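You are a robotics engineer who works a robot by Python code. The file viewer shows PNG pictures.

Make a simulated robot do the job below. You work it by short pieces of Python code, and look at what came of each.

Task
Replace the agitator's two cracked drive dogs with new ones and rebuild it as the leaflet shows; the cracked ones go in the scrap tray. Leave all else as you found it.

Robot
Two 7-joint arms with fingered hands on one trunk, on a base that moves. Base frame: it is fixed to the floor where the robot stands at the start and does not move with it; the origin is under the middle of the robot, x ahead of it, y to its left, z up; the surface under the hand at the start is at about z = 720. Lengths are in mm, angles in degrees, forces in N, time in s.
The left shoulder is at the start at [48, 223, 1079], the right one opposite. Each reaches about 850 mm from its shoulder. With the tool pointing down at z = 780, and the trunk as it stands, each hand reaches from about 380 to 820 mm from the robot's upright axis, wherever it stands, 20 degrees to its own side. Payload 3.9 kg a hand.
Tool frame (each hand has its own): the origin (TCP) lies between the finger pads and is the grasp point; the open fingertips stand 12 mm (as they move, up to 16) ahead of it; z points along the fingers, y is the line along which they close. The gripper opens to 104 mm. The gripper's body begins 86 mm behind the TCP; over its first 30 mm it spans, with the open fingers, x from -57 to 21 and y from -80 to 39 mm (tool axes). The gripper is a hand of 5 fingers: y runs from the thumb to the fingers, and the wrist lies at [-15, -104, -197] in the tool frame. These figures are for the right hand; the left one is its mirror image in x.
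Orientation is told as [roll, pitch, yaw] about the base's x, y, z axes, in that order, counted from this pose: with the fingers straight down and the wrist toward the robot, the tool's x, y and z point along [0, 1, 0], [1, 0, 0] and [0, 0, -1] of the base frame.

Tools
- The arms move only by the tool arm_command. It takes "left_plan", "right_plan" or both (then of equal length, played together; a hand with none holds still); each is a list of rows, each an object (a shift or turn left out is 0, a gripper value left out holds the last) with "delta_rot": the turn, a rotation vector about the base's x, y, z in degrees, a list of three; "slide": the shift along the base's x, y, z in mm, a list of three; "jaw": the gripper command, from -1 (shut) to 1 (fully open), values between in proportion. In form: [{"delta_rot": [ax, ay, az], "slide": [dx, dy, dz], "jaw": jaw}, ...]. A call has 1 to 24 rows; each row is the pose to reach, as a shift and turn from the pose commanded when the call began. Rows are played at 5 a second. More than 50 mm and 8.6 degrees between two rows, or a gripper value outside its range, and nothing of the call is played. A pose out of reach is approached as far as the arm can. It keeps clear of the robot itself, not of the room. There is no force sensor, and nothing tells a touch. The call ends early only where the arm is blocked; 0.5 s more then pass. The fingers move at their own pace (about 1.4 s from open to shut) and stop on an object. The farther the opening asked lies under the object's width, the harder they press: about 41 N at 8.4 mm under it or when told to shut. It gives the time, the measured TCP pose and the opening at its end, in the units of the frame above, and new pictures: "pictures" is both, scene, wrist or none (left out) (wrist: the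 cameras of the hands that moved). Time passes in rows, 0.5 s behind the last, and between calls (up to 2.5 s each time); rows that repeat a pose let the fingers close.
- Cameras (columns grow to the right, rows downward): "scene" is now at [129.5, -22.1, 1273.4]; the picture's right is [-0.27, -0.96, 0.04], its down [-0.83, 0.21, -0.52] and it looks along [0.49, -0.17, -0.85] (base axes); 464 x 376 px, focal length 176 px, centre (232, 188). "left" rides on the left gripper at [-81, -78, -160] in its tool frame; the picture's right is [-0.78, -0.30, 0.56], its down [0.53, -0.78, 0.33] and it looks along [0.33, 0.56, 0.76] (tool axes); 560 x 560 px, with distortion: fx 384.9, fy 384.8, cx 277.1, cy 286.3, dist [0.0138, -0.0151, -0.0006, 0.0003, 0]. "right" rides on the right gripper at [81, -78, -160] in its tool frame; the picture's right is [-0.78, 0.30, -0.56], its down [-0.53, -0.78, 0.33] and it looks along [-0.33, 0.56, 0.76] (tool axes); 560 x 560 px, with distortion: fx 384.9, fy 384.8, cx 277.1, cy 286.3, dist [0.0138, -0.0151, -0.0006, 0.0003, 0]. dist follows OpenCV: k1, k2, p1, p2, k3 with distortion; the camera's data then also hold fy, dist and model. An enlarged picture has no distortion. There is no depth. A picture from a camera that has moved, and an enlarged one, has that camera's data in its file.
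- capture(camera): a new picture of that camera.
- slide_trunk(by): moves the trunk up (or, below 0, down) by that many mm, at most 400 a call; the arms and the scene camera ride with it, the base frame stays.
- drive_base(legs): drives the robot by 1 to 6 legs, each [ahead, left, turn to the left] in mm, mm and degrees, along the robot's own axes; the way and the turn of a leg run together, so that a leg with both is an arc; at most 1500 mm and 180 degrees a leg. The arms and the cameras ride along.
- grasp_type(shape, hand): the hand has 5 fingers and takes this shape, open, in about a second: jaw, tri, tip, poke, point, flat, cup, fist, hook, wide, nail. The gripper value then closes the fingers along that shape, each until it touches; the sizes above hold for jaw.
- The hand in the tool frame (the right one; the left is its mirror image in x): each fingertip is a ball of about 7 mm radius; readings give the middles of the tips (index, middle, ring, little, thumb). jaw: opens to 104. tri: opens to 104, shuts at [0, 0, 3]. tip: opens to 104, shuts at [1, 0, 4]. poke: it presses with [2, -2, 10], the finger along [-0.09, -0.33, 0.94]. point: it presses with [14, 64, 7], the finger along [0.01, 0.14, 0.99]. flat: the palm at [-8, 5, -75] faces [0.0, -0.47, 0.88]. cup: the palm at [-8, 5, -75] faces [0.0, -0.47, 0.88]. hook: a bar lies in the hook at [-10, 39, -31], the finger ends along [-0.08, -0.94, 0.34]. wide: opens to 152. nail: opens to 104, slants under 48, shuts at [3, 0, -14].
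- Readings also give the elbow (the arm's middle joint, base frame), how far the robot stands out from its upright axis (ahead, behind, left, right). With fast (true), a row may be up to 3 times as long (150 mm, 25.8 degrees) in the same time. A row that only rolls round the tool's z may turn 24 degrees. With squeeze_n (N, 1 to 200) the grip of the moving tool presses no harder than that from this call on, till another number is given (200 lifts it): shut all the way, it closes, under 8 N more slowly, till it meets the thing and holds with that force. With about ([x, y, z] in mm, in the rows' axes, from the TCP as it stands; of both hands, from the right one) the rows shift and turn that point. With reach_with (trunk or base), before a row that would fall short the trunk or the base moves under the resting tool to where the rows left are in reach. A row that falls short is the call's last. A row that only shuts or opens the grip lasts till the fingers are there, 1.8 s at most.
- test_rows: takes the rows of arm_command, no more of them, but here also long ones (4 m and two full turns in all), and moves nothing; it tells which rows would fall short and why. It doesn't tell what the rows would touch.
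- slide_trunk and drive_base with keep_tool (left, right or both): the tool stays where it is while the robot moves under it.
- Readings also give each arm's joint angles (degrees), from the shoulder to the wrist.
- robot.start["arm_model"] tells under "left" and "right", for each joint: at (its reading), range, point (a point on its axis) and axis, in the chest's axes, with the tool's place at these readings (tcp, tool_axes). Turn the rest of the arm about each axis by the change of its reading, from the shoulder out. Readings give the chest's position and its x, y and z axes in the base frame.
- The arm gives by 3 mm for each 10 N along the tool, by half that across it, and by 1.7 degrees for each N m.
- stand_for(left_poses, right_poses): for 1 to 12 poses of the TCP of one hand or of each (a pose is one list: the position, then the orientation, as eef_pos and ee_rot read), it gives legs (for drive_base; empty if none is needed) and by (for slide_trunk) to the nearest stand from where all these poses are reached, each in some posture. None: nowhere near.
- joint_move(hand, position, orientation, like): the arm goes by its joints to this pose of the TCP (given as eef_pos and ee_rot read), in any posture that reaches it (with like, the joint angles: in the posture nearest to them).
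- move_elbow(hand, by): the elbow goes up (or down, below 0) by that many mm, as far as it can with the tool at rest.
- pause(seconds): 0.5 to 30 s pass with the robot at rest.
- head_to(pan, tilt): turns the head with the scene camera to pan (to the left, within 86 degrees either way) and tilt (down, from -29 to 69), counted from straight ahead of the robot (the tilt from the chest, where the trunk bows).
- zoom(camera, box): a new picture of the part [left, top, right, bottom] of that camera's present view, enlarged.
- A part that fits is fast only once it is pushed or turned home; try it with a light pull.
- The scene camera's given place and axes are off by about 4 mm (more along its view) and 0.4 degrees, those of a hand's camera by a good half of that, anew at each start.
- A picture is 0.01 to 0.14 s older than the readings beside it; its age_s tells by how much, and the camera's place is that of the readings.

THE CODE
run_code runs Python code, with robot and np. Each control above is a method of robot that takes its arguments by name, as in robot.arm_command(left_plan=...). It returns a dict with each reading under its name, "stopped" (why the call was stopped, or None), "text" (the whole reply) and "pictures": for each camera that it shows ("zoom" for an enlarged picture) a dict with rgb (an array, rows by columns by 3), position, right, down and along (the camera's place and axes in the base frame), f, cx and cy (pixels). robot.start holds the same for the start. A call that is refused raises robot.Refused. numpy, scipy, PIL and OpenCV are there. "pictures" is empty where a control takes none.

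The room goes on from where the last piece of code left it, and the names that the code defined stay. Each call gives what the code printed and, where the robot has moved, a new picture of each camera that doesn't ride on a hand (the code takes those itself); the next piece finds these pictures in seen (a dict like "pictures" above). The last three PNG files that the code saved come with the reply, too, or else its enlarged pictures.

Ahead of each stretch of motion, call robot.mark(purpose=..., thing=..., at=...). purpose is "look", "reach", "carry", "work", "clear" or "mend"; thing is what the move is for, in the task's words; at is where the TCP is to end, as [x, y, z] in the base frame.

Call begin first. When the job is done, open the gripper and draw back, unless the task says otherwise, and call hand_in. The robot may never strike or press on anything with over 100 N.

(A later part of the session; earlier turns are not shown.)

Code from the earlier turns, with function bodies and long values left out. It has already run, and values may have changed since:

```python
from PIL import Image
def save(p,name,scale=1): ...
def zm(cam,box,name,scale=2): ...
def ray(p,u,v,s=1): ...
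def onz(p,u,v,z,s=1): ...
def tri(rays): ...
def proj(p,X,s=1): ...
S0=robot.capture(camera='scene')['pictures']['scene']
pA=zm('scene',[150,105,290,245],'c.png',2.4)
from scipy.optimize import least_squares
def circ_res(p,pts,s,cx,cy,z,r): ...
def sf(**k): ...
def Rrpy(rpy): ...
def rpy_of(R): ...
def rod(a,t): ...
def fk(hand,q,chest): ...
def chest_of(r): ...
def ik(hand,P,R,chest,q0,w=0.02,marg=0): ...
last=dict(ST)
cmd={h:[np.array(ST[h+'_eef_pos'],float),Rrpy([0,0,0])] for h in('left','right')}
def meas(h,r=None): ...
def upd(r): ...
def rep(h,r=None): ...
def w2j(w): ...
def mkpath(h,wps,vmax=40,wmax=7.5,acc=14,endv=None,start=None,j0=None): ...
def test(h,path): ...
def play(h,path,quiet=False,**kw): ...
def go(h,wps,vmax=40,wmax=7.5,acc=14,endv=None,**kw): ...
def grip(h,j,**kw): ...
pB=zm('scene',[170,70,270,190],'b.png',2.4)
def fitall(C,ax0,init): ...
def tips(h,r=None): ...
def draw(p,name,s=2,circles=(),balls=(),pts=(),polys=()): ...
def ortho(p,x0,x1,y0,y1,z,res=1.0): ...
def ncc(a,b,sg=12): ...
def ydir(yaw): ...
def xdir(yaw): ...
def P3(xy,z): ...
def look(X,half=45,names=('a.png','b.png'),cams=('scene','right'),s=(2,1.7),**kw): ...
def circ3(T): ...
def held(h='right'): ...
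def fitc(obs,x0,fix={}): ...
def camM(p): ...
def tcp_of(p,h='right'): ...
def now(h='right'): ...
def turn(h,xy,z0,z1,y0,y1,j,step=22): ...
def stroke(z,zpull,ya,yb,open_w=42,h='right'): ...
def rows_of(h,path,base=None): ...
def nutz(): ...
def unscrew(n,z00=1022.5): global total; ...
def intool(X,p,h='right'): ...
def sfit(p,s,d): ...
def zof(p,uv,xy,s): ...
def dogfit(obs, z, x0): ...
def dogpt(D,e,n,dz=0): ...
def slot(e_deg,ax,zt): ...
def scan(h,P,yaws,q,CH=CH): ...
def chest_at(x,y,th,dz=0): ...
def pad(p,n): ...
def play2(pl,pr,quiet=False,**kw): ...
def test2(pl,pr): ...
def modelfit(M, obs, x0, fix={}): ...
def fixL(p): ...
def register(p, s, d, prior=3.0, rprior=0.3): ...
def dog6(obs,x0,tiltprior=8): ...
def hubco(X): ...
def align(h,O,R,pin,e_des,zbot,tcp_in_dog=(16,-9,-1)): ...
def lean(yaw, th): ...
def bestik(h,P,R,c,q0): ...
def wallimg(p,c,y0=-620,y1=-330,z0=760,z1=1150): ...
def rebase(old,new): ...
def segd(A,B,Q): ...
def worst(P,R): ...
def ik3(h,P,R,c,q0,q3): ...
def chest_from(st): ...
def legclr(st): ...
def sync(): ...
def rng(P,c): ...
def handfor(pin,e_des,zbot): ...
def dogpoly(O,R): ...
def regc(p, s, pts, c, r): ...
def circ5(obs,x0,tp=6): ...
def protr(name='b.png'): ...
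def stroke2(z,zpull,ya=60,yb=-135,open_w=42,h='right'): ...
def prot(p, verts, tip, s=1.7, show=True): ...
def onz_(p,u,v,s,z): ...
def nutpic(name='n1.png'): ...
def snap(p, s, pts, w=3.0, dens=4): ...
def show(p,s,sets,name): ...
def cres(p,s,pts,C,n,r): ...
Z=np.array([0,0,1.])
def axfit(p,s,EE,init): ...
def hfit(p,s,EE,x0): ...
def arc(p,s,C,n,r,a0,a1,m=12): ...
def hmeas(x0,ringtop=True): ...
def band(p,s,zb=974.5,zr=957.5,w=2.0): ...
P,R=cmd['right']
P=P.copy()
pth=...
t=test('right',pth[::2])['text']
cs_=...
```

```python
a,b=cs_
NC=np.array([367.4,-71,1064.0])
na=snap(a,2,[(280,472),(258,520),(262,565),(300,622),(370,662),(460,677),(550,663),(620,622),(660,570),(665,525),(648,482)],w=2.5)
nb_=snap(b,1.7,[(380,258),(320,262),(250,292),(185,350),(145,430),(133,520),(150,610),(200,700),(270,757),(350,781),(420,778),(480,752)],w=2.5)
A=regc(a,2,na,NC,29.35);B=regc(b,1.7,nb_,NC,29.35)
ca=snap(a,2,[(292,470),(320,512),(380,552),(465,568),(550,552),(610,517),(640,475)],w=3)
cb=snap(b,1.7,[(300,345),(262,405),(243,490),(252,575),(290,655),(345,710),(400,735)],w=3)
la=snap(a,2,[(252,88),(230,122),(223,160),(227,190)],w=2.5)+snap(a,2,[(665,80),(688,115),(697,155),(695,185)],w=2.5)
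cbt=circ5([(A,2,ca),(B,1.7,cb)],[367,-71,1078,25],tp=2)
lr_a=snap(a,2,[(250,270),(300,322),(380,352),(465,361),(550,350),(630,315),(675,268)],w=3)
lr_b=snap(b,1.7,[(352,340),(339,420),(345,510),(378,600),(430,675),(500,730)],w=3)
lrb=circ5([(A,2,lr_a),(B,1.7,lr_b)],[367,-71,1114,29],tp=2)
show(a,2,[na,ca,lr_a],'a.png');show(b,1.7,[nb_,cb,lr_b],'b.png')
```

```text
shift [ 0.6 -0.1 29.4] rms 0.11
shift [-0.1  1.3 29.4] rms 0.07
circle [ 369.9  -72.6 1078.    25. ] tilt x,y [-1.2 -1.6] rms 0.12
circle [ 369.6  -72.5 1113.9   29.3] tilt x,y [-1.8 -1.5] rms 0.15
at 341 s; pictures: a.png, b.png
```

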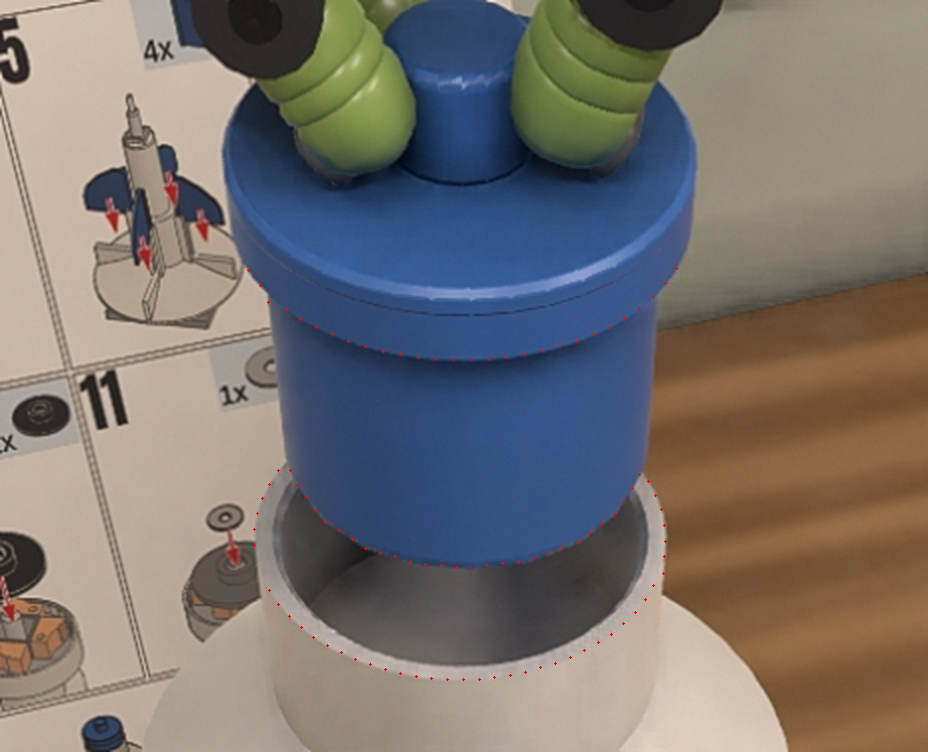

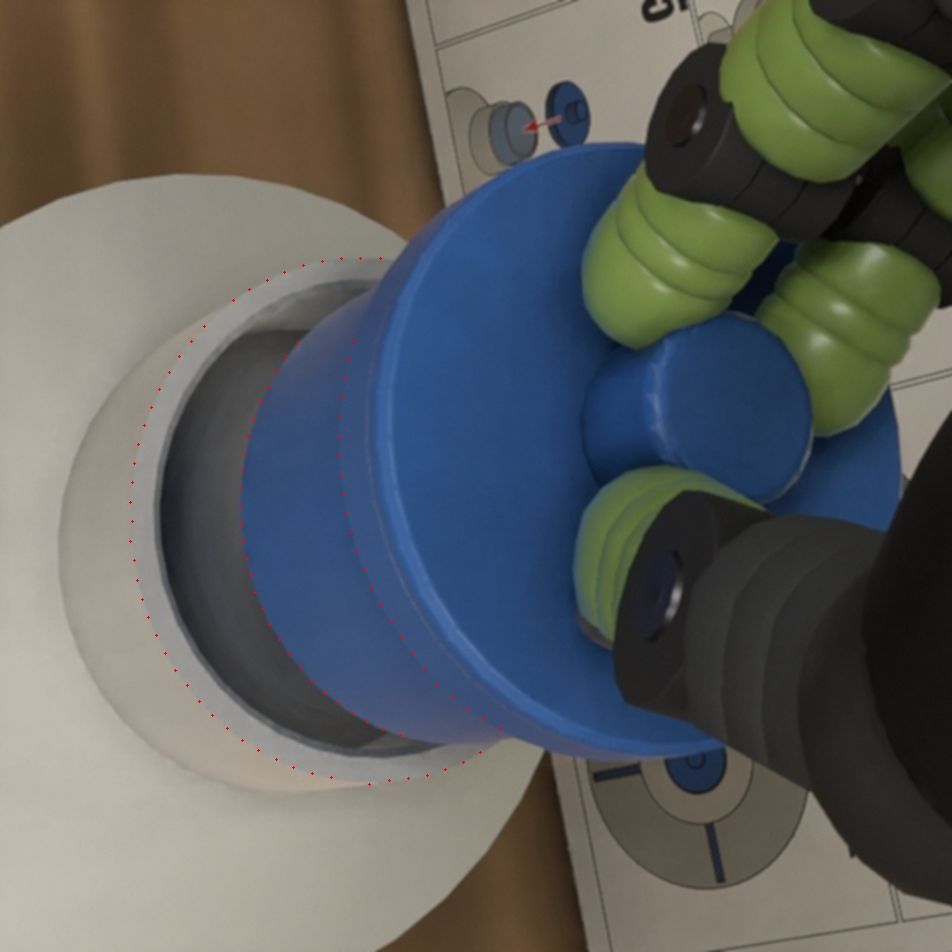

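```python
R60=Rrpy([0,0,60])
play('right',[(np.array([366.4,-69.3,1129]),R60,-1)]+[(np.array([365.8,-68.9,z]),R60,-1) for z in (1125,1121,1117.5,1114,1110)])
cs_=look([367.3,-71.2,1080],50)
```

```text
right t 342.2 stop None pos [ 366.2  -68.1 1109.2] rot [0.0, 0.2, 59.7] err [ 0.4  0.8 -0.8] w 9.2 q [128.5, 46.9, -79.4, 118.6, -67.1, 72.6, -158.8]
at 342 s; pictures: scene, a.png, b.png
```

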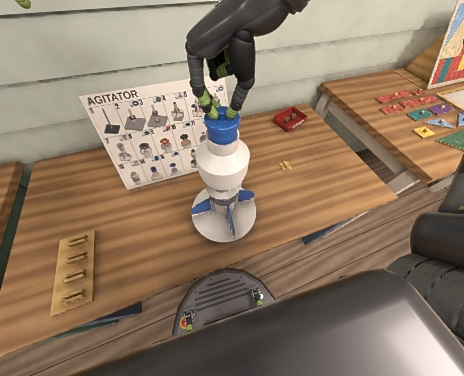

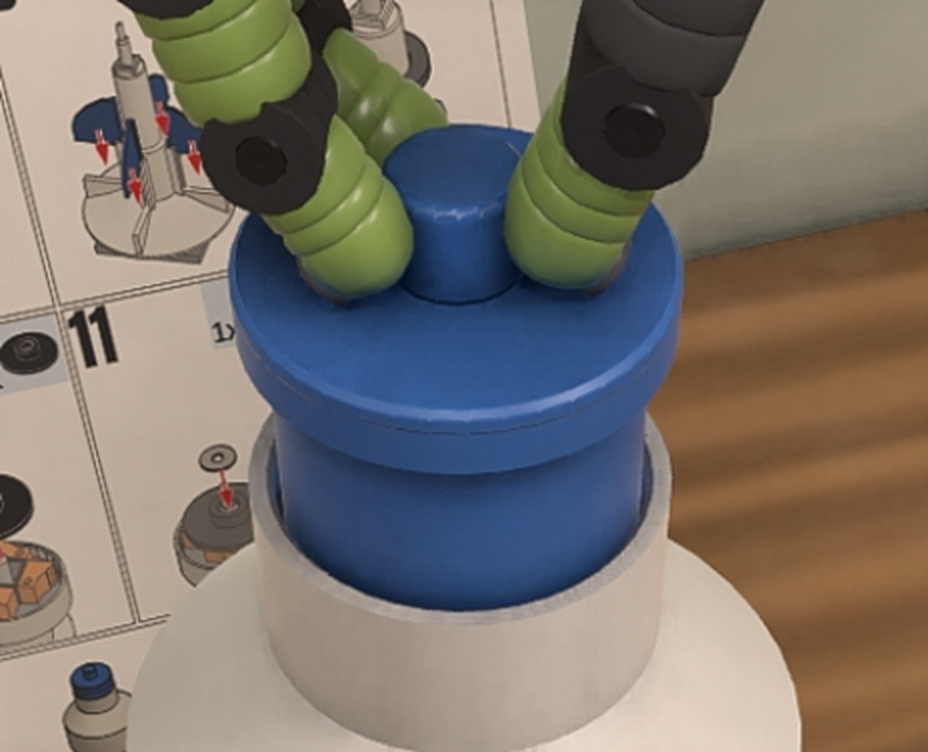

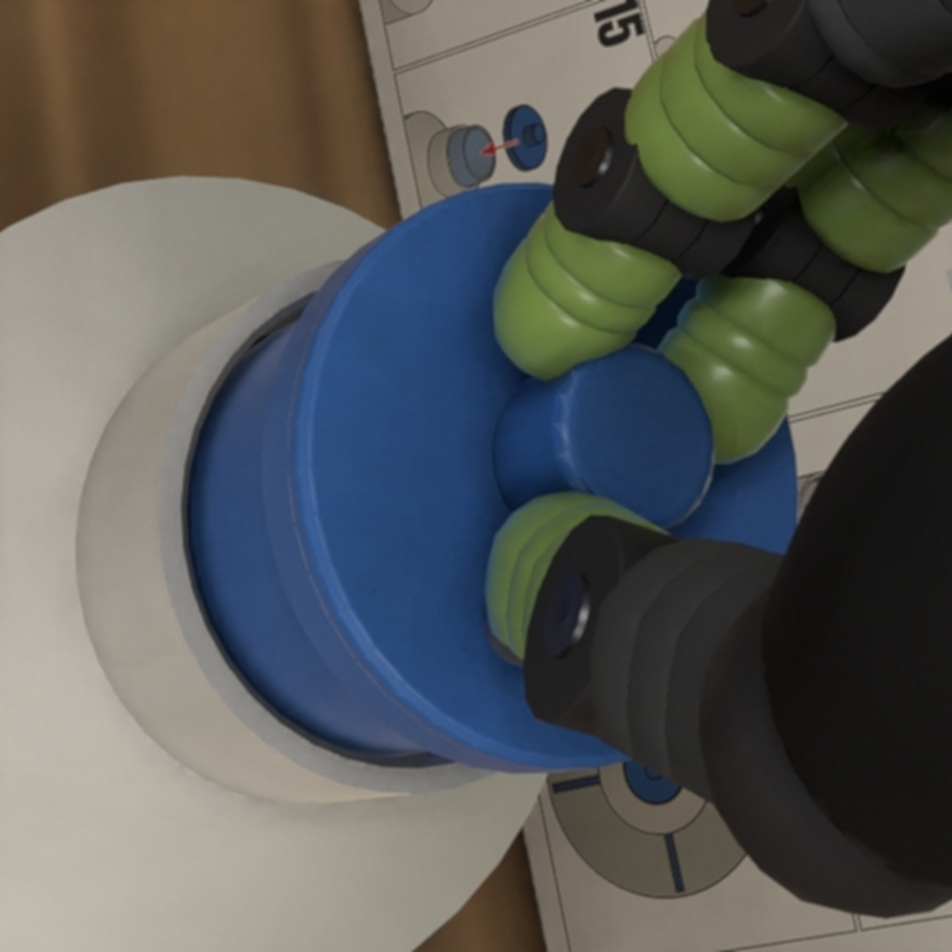

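```python
play('right',[(np.array([365.8,-69.0,z]),R60,-1) for z in (1106,1102,1098.5,1095.5,1093,1091,1090)])
cs_=look([367.3,-71.2,1075],50)
```

```text
right t 343.9 stop None pos [ 366.1  -69.9 1094.9] rot [0.0, -0.2, 59.6] err [ 0.3 -0.9  4.9] w 9.5 q [126.9, 47.8, -79.8, 120.7, -69.0, 71.1, -158.1]
at 344 s; pictures: scene, a.png, b.png
```

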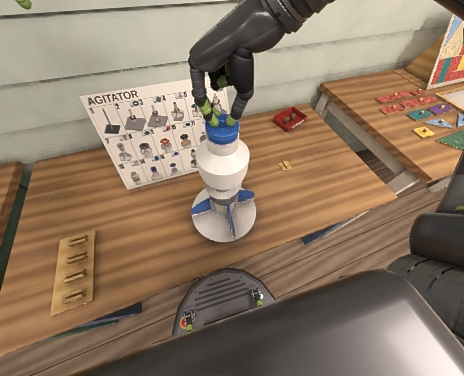

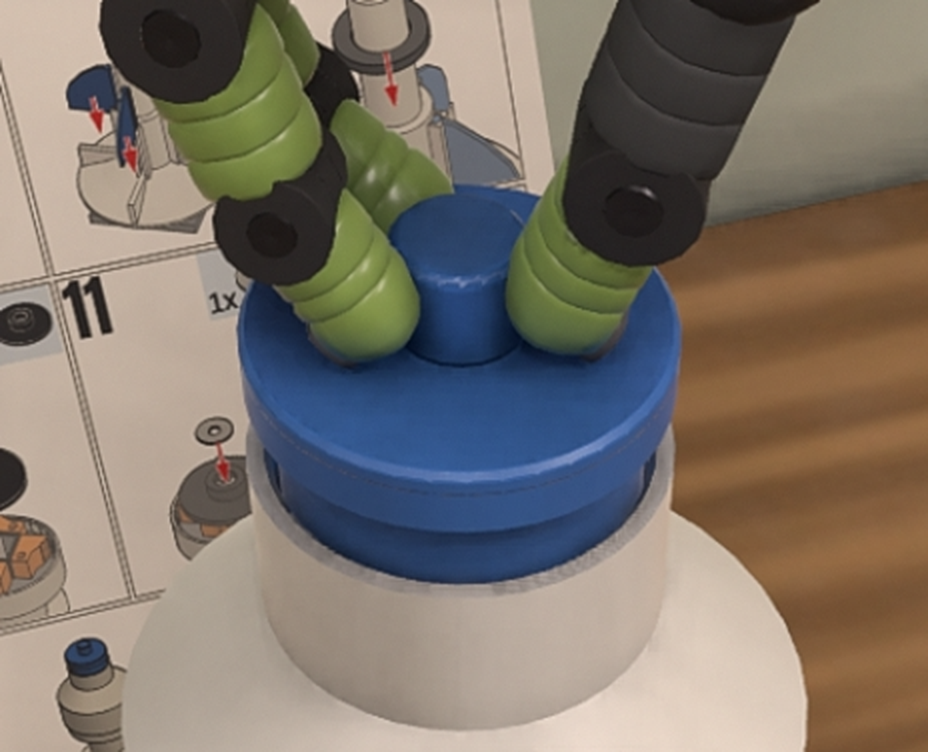

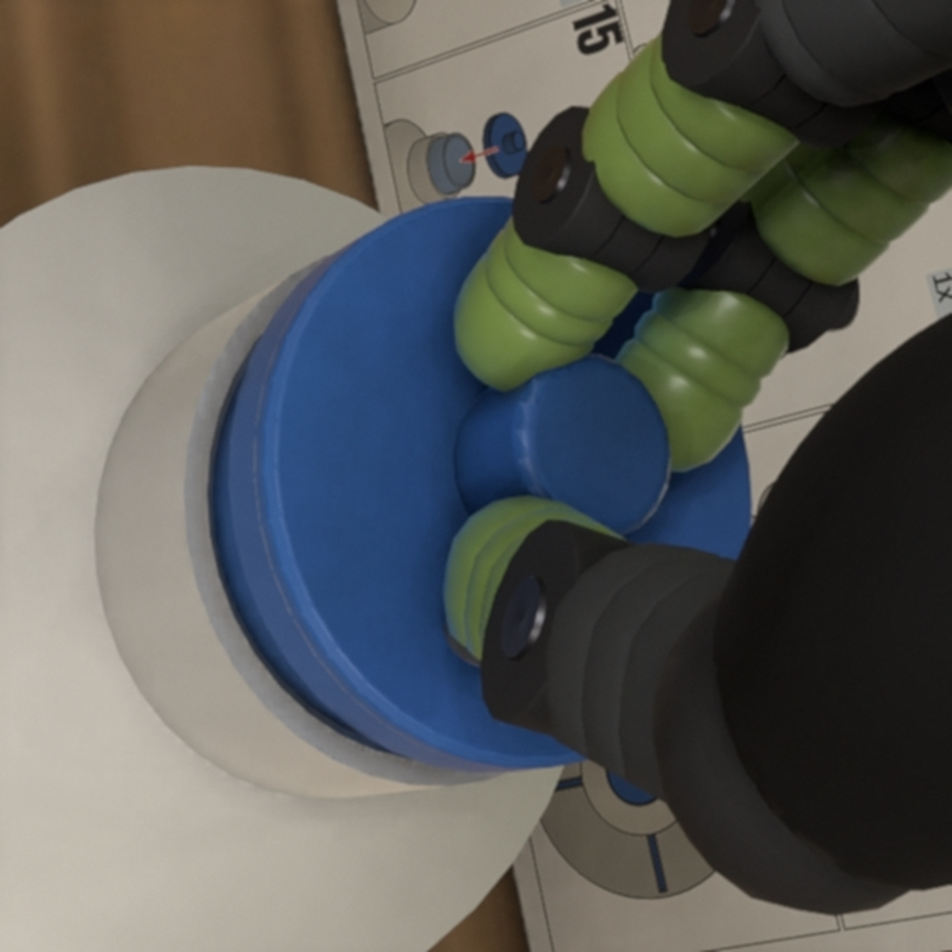

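```python
def zfit(p,s,z,rr,w,half=35):
    for it in range(2):
        pts=snap(p,s,arc(p,s,np.array([367.3,-71.1,z]),Z,rr,168-half,168+half,8),w=w)
        z=least_squares(lambda c:cres(p,s,pts,np.array([367.3,-71.1,c[0]]),Z,rr),[z],loss='soft_l1',f_scale=.2).x[0]
    return z,pts
def lidh(p,s,w,name):
    zn,p1=zfit(p,s,1039,29.4,w);zl,p2=zfit(p,s,1076,29.3,w)
    print('neck base',round(zn,2),'lid rim bottom',round(zl,2),'diff',round(zl-zn,2));show(p,s,[p1,p2],name)
lidh(pB,2,3,'b.png');lidh(pA,3,2.5,'c.png');lidh(cs_[0],2,6,'a.png')
```

```text
neck base 1038.72 lid rim bottom 1076.89 diff 38.16
neck base 1038.8 lid rim bottom 1076.96 diff 38.16
neck base 1038.4 lid rim bottom 1075.35 diff 36.95
at 344 s; pictures: b.png, c.png, a.png
```

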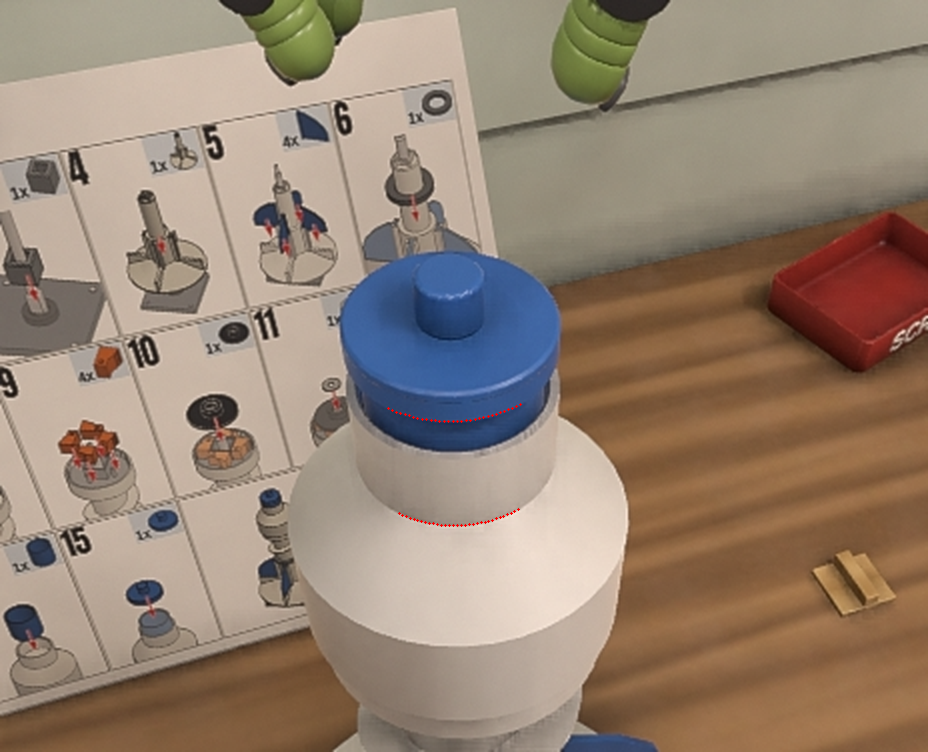

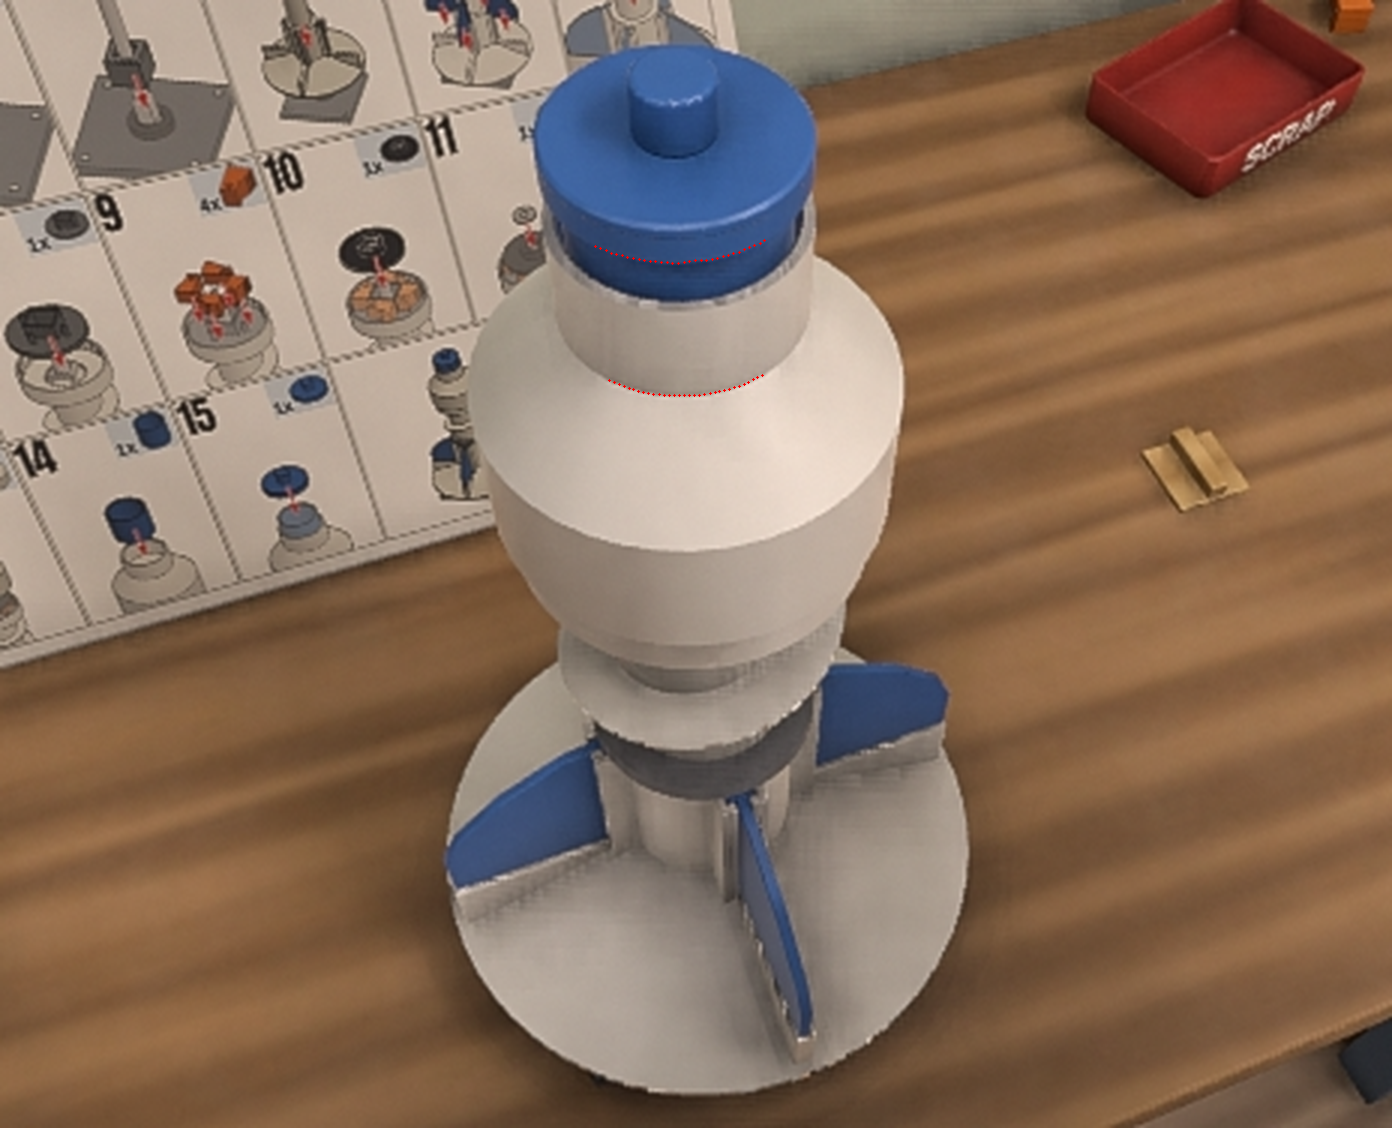

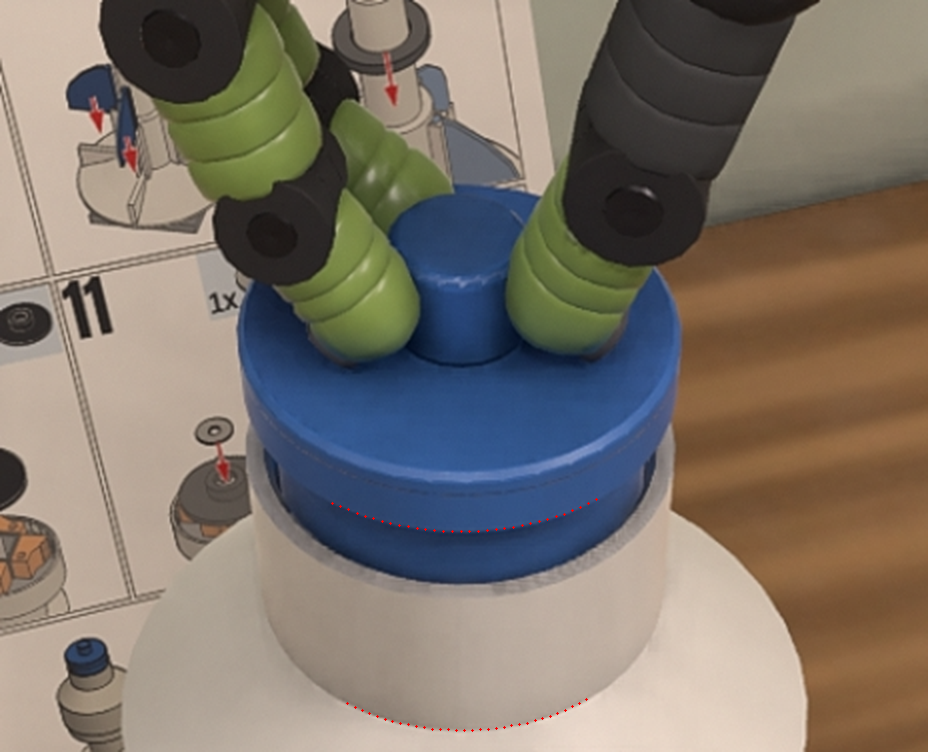

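```python
robot.mark(purpose='clear',thing='blue cup with its lid',at=[420,-300,1180])
play('right',[(np.array([366.4,-69.2,1093]),R60,-1),(np.array([366.6,-69.2,1095.5]),R60,-1),(np.array([366.6,-69.2,1095.5]),R60,w2j(44))],quiet=True)
pth=mkpath('right',[([367,-71,1135],[0,0,57],w2j(60)),([385,-160,1172],[0,0,38],w2j(90)),([420,-300,1180],[0,0,10],1.0)],vmax=40)
t=test('right',pth)['text']
if 'every row' in t: play('right',pth)
f1=look([367.3,-71.2,940],205,cams=('scene',),names=('tmp.png',),s=(2,))[0]
f2=look([367.3,-71.2,1030],80,cams=('scene',),names=('tmp.png',),s=(2,))[0]
lidh(f2,2,4,'tmp.png');band(f2,2,w=3)
draw(f1,'a.png',2.6);draw(f2,'b.png',2)
p=robot.capture(camera='scene')['pictures']['scene']
z=robot.zoom(camera='scene',box=[260,95,322,145])['pictures']['zoom'];draw(z,'c.png',2)
```

```text
every row is in reach
right fingertips at the last pose, as now bent (base frame): [[447.0, -286.0, 1175.0], [450.0, -303.0, 1175.0], [418.0, -325.0, 1235.0], [420.0, -337.0, 1242.0], [391.0, -304.0, 1176.0]]
right t 349.0 stop None pos [ 419.8 -297.3 1181.3] rot [0.1, -0.1, 9.9] err [-0.2  2.7  1.3] w 97.5 q [143.7, 65.9, -85.9, 106.0, -78.9, 97.7, -145.1]
neck base 1038.55 lid rim bottom 1076.35 diff 37.8
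skirt 974.11 ring bottom 957.56 band 16.54
at 352 s; pictures: scene, a.png, b.png, c.png
```

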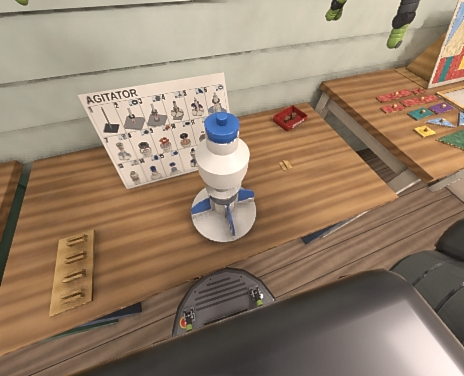

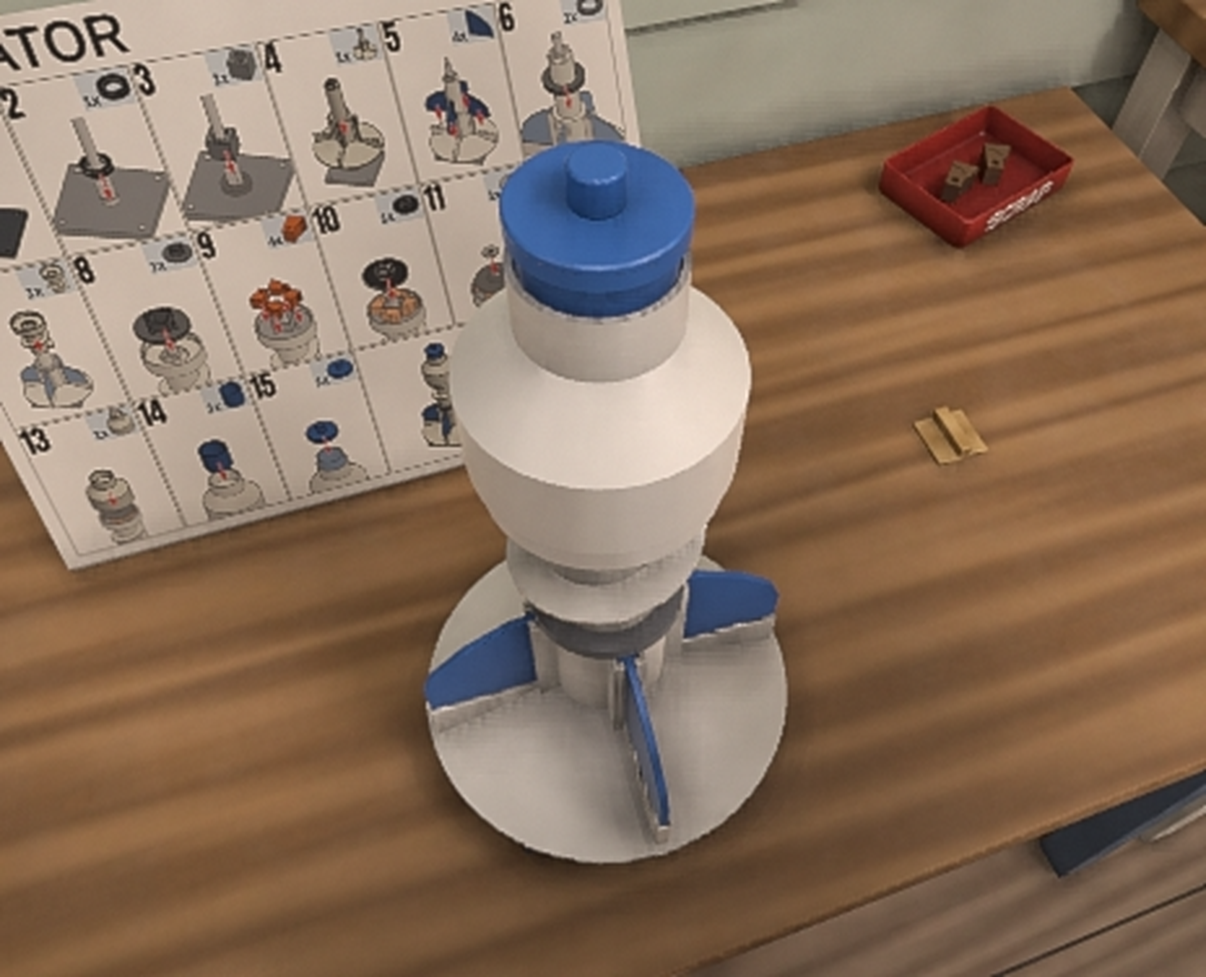

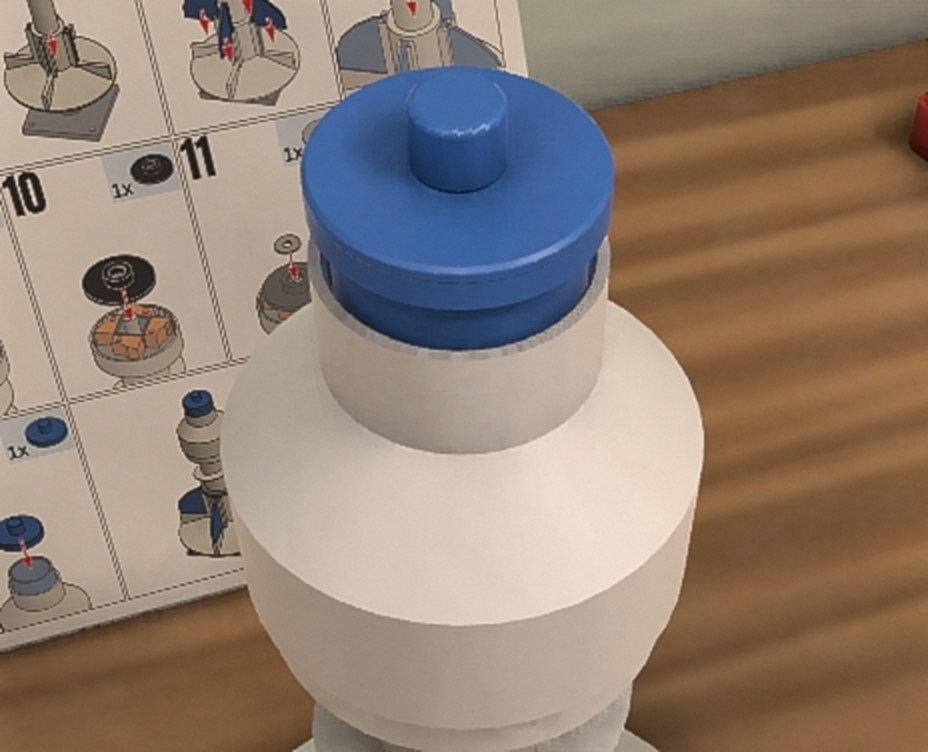

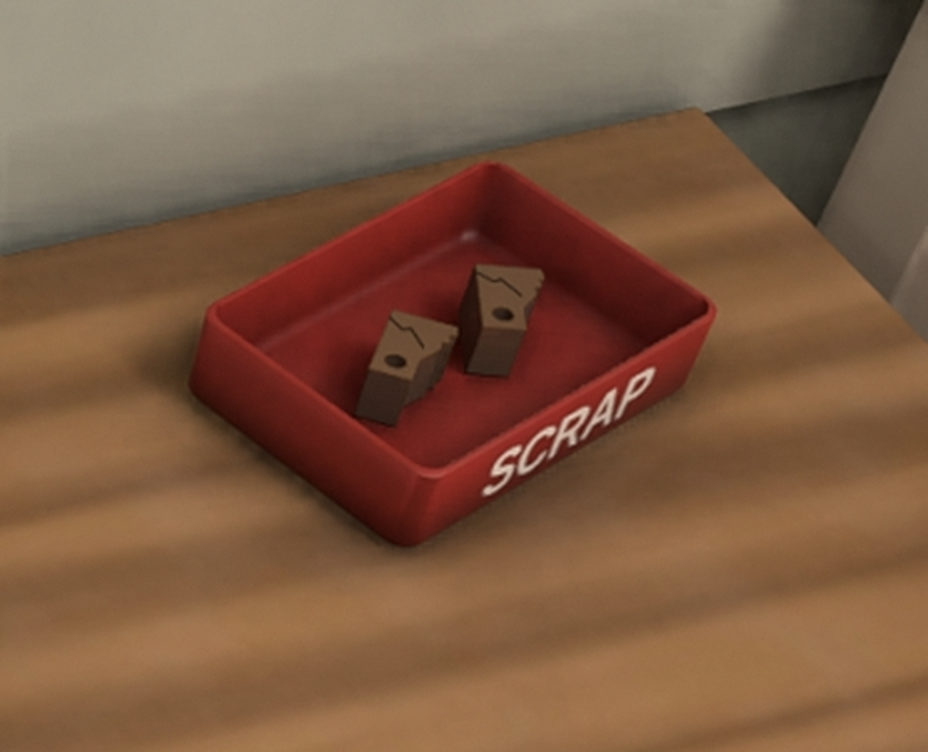

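```python
p=robot.capture(camera='scene')['pictures']['scene']
W=Image.new('RGB',(928*2,752))
W.paste(Image.fromarray(S0['rgb']).resize((928,752),Image.LANCZOS),(0,0));W.paste(Image.fromarray(p['rgb']).resize((928,752),Image.LANCZOS),(928,0));W.save('cmp.png')
print(last['left_gripper_width'],last['right_gripper_width'],last['left_eef_pos'],last['right_eef_pos'])
```

```text
99.1 97.5 [464.4, 180.5, 1200.0] [419.8, -297.3, 1181.3]
at 354 s; pictures: cmp.png
```

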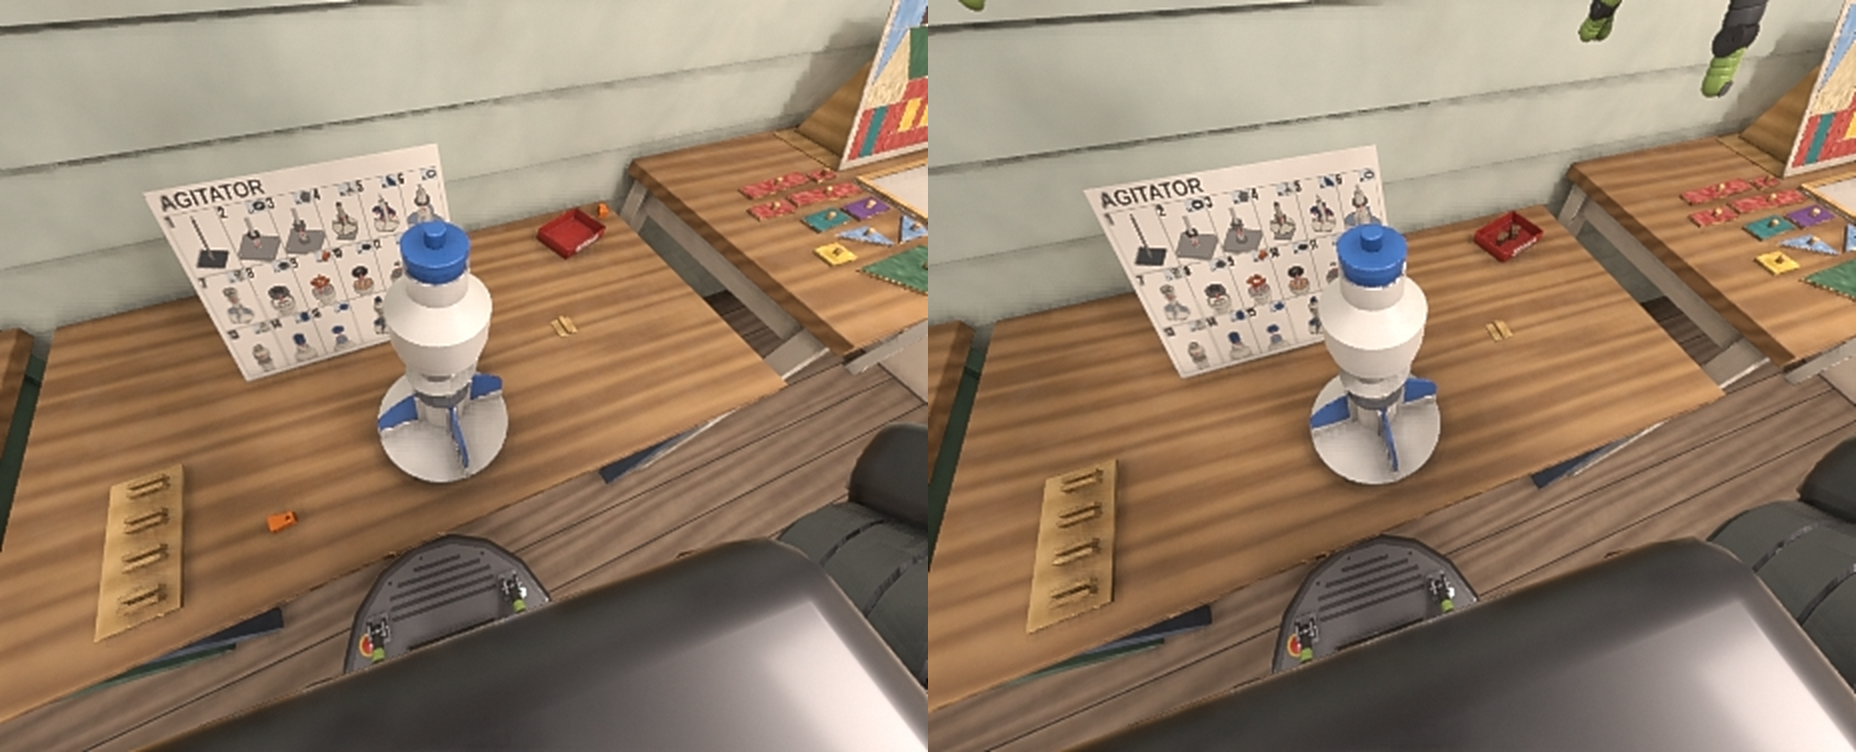

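Request:
hand_in()

```text
Handed in.
```

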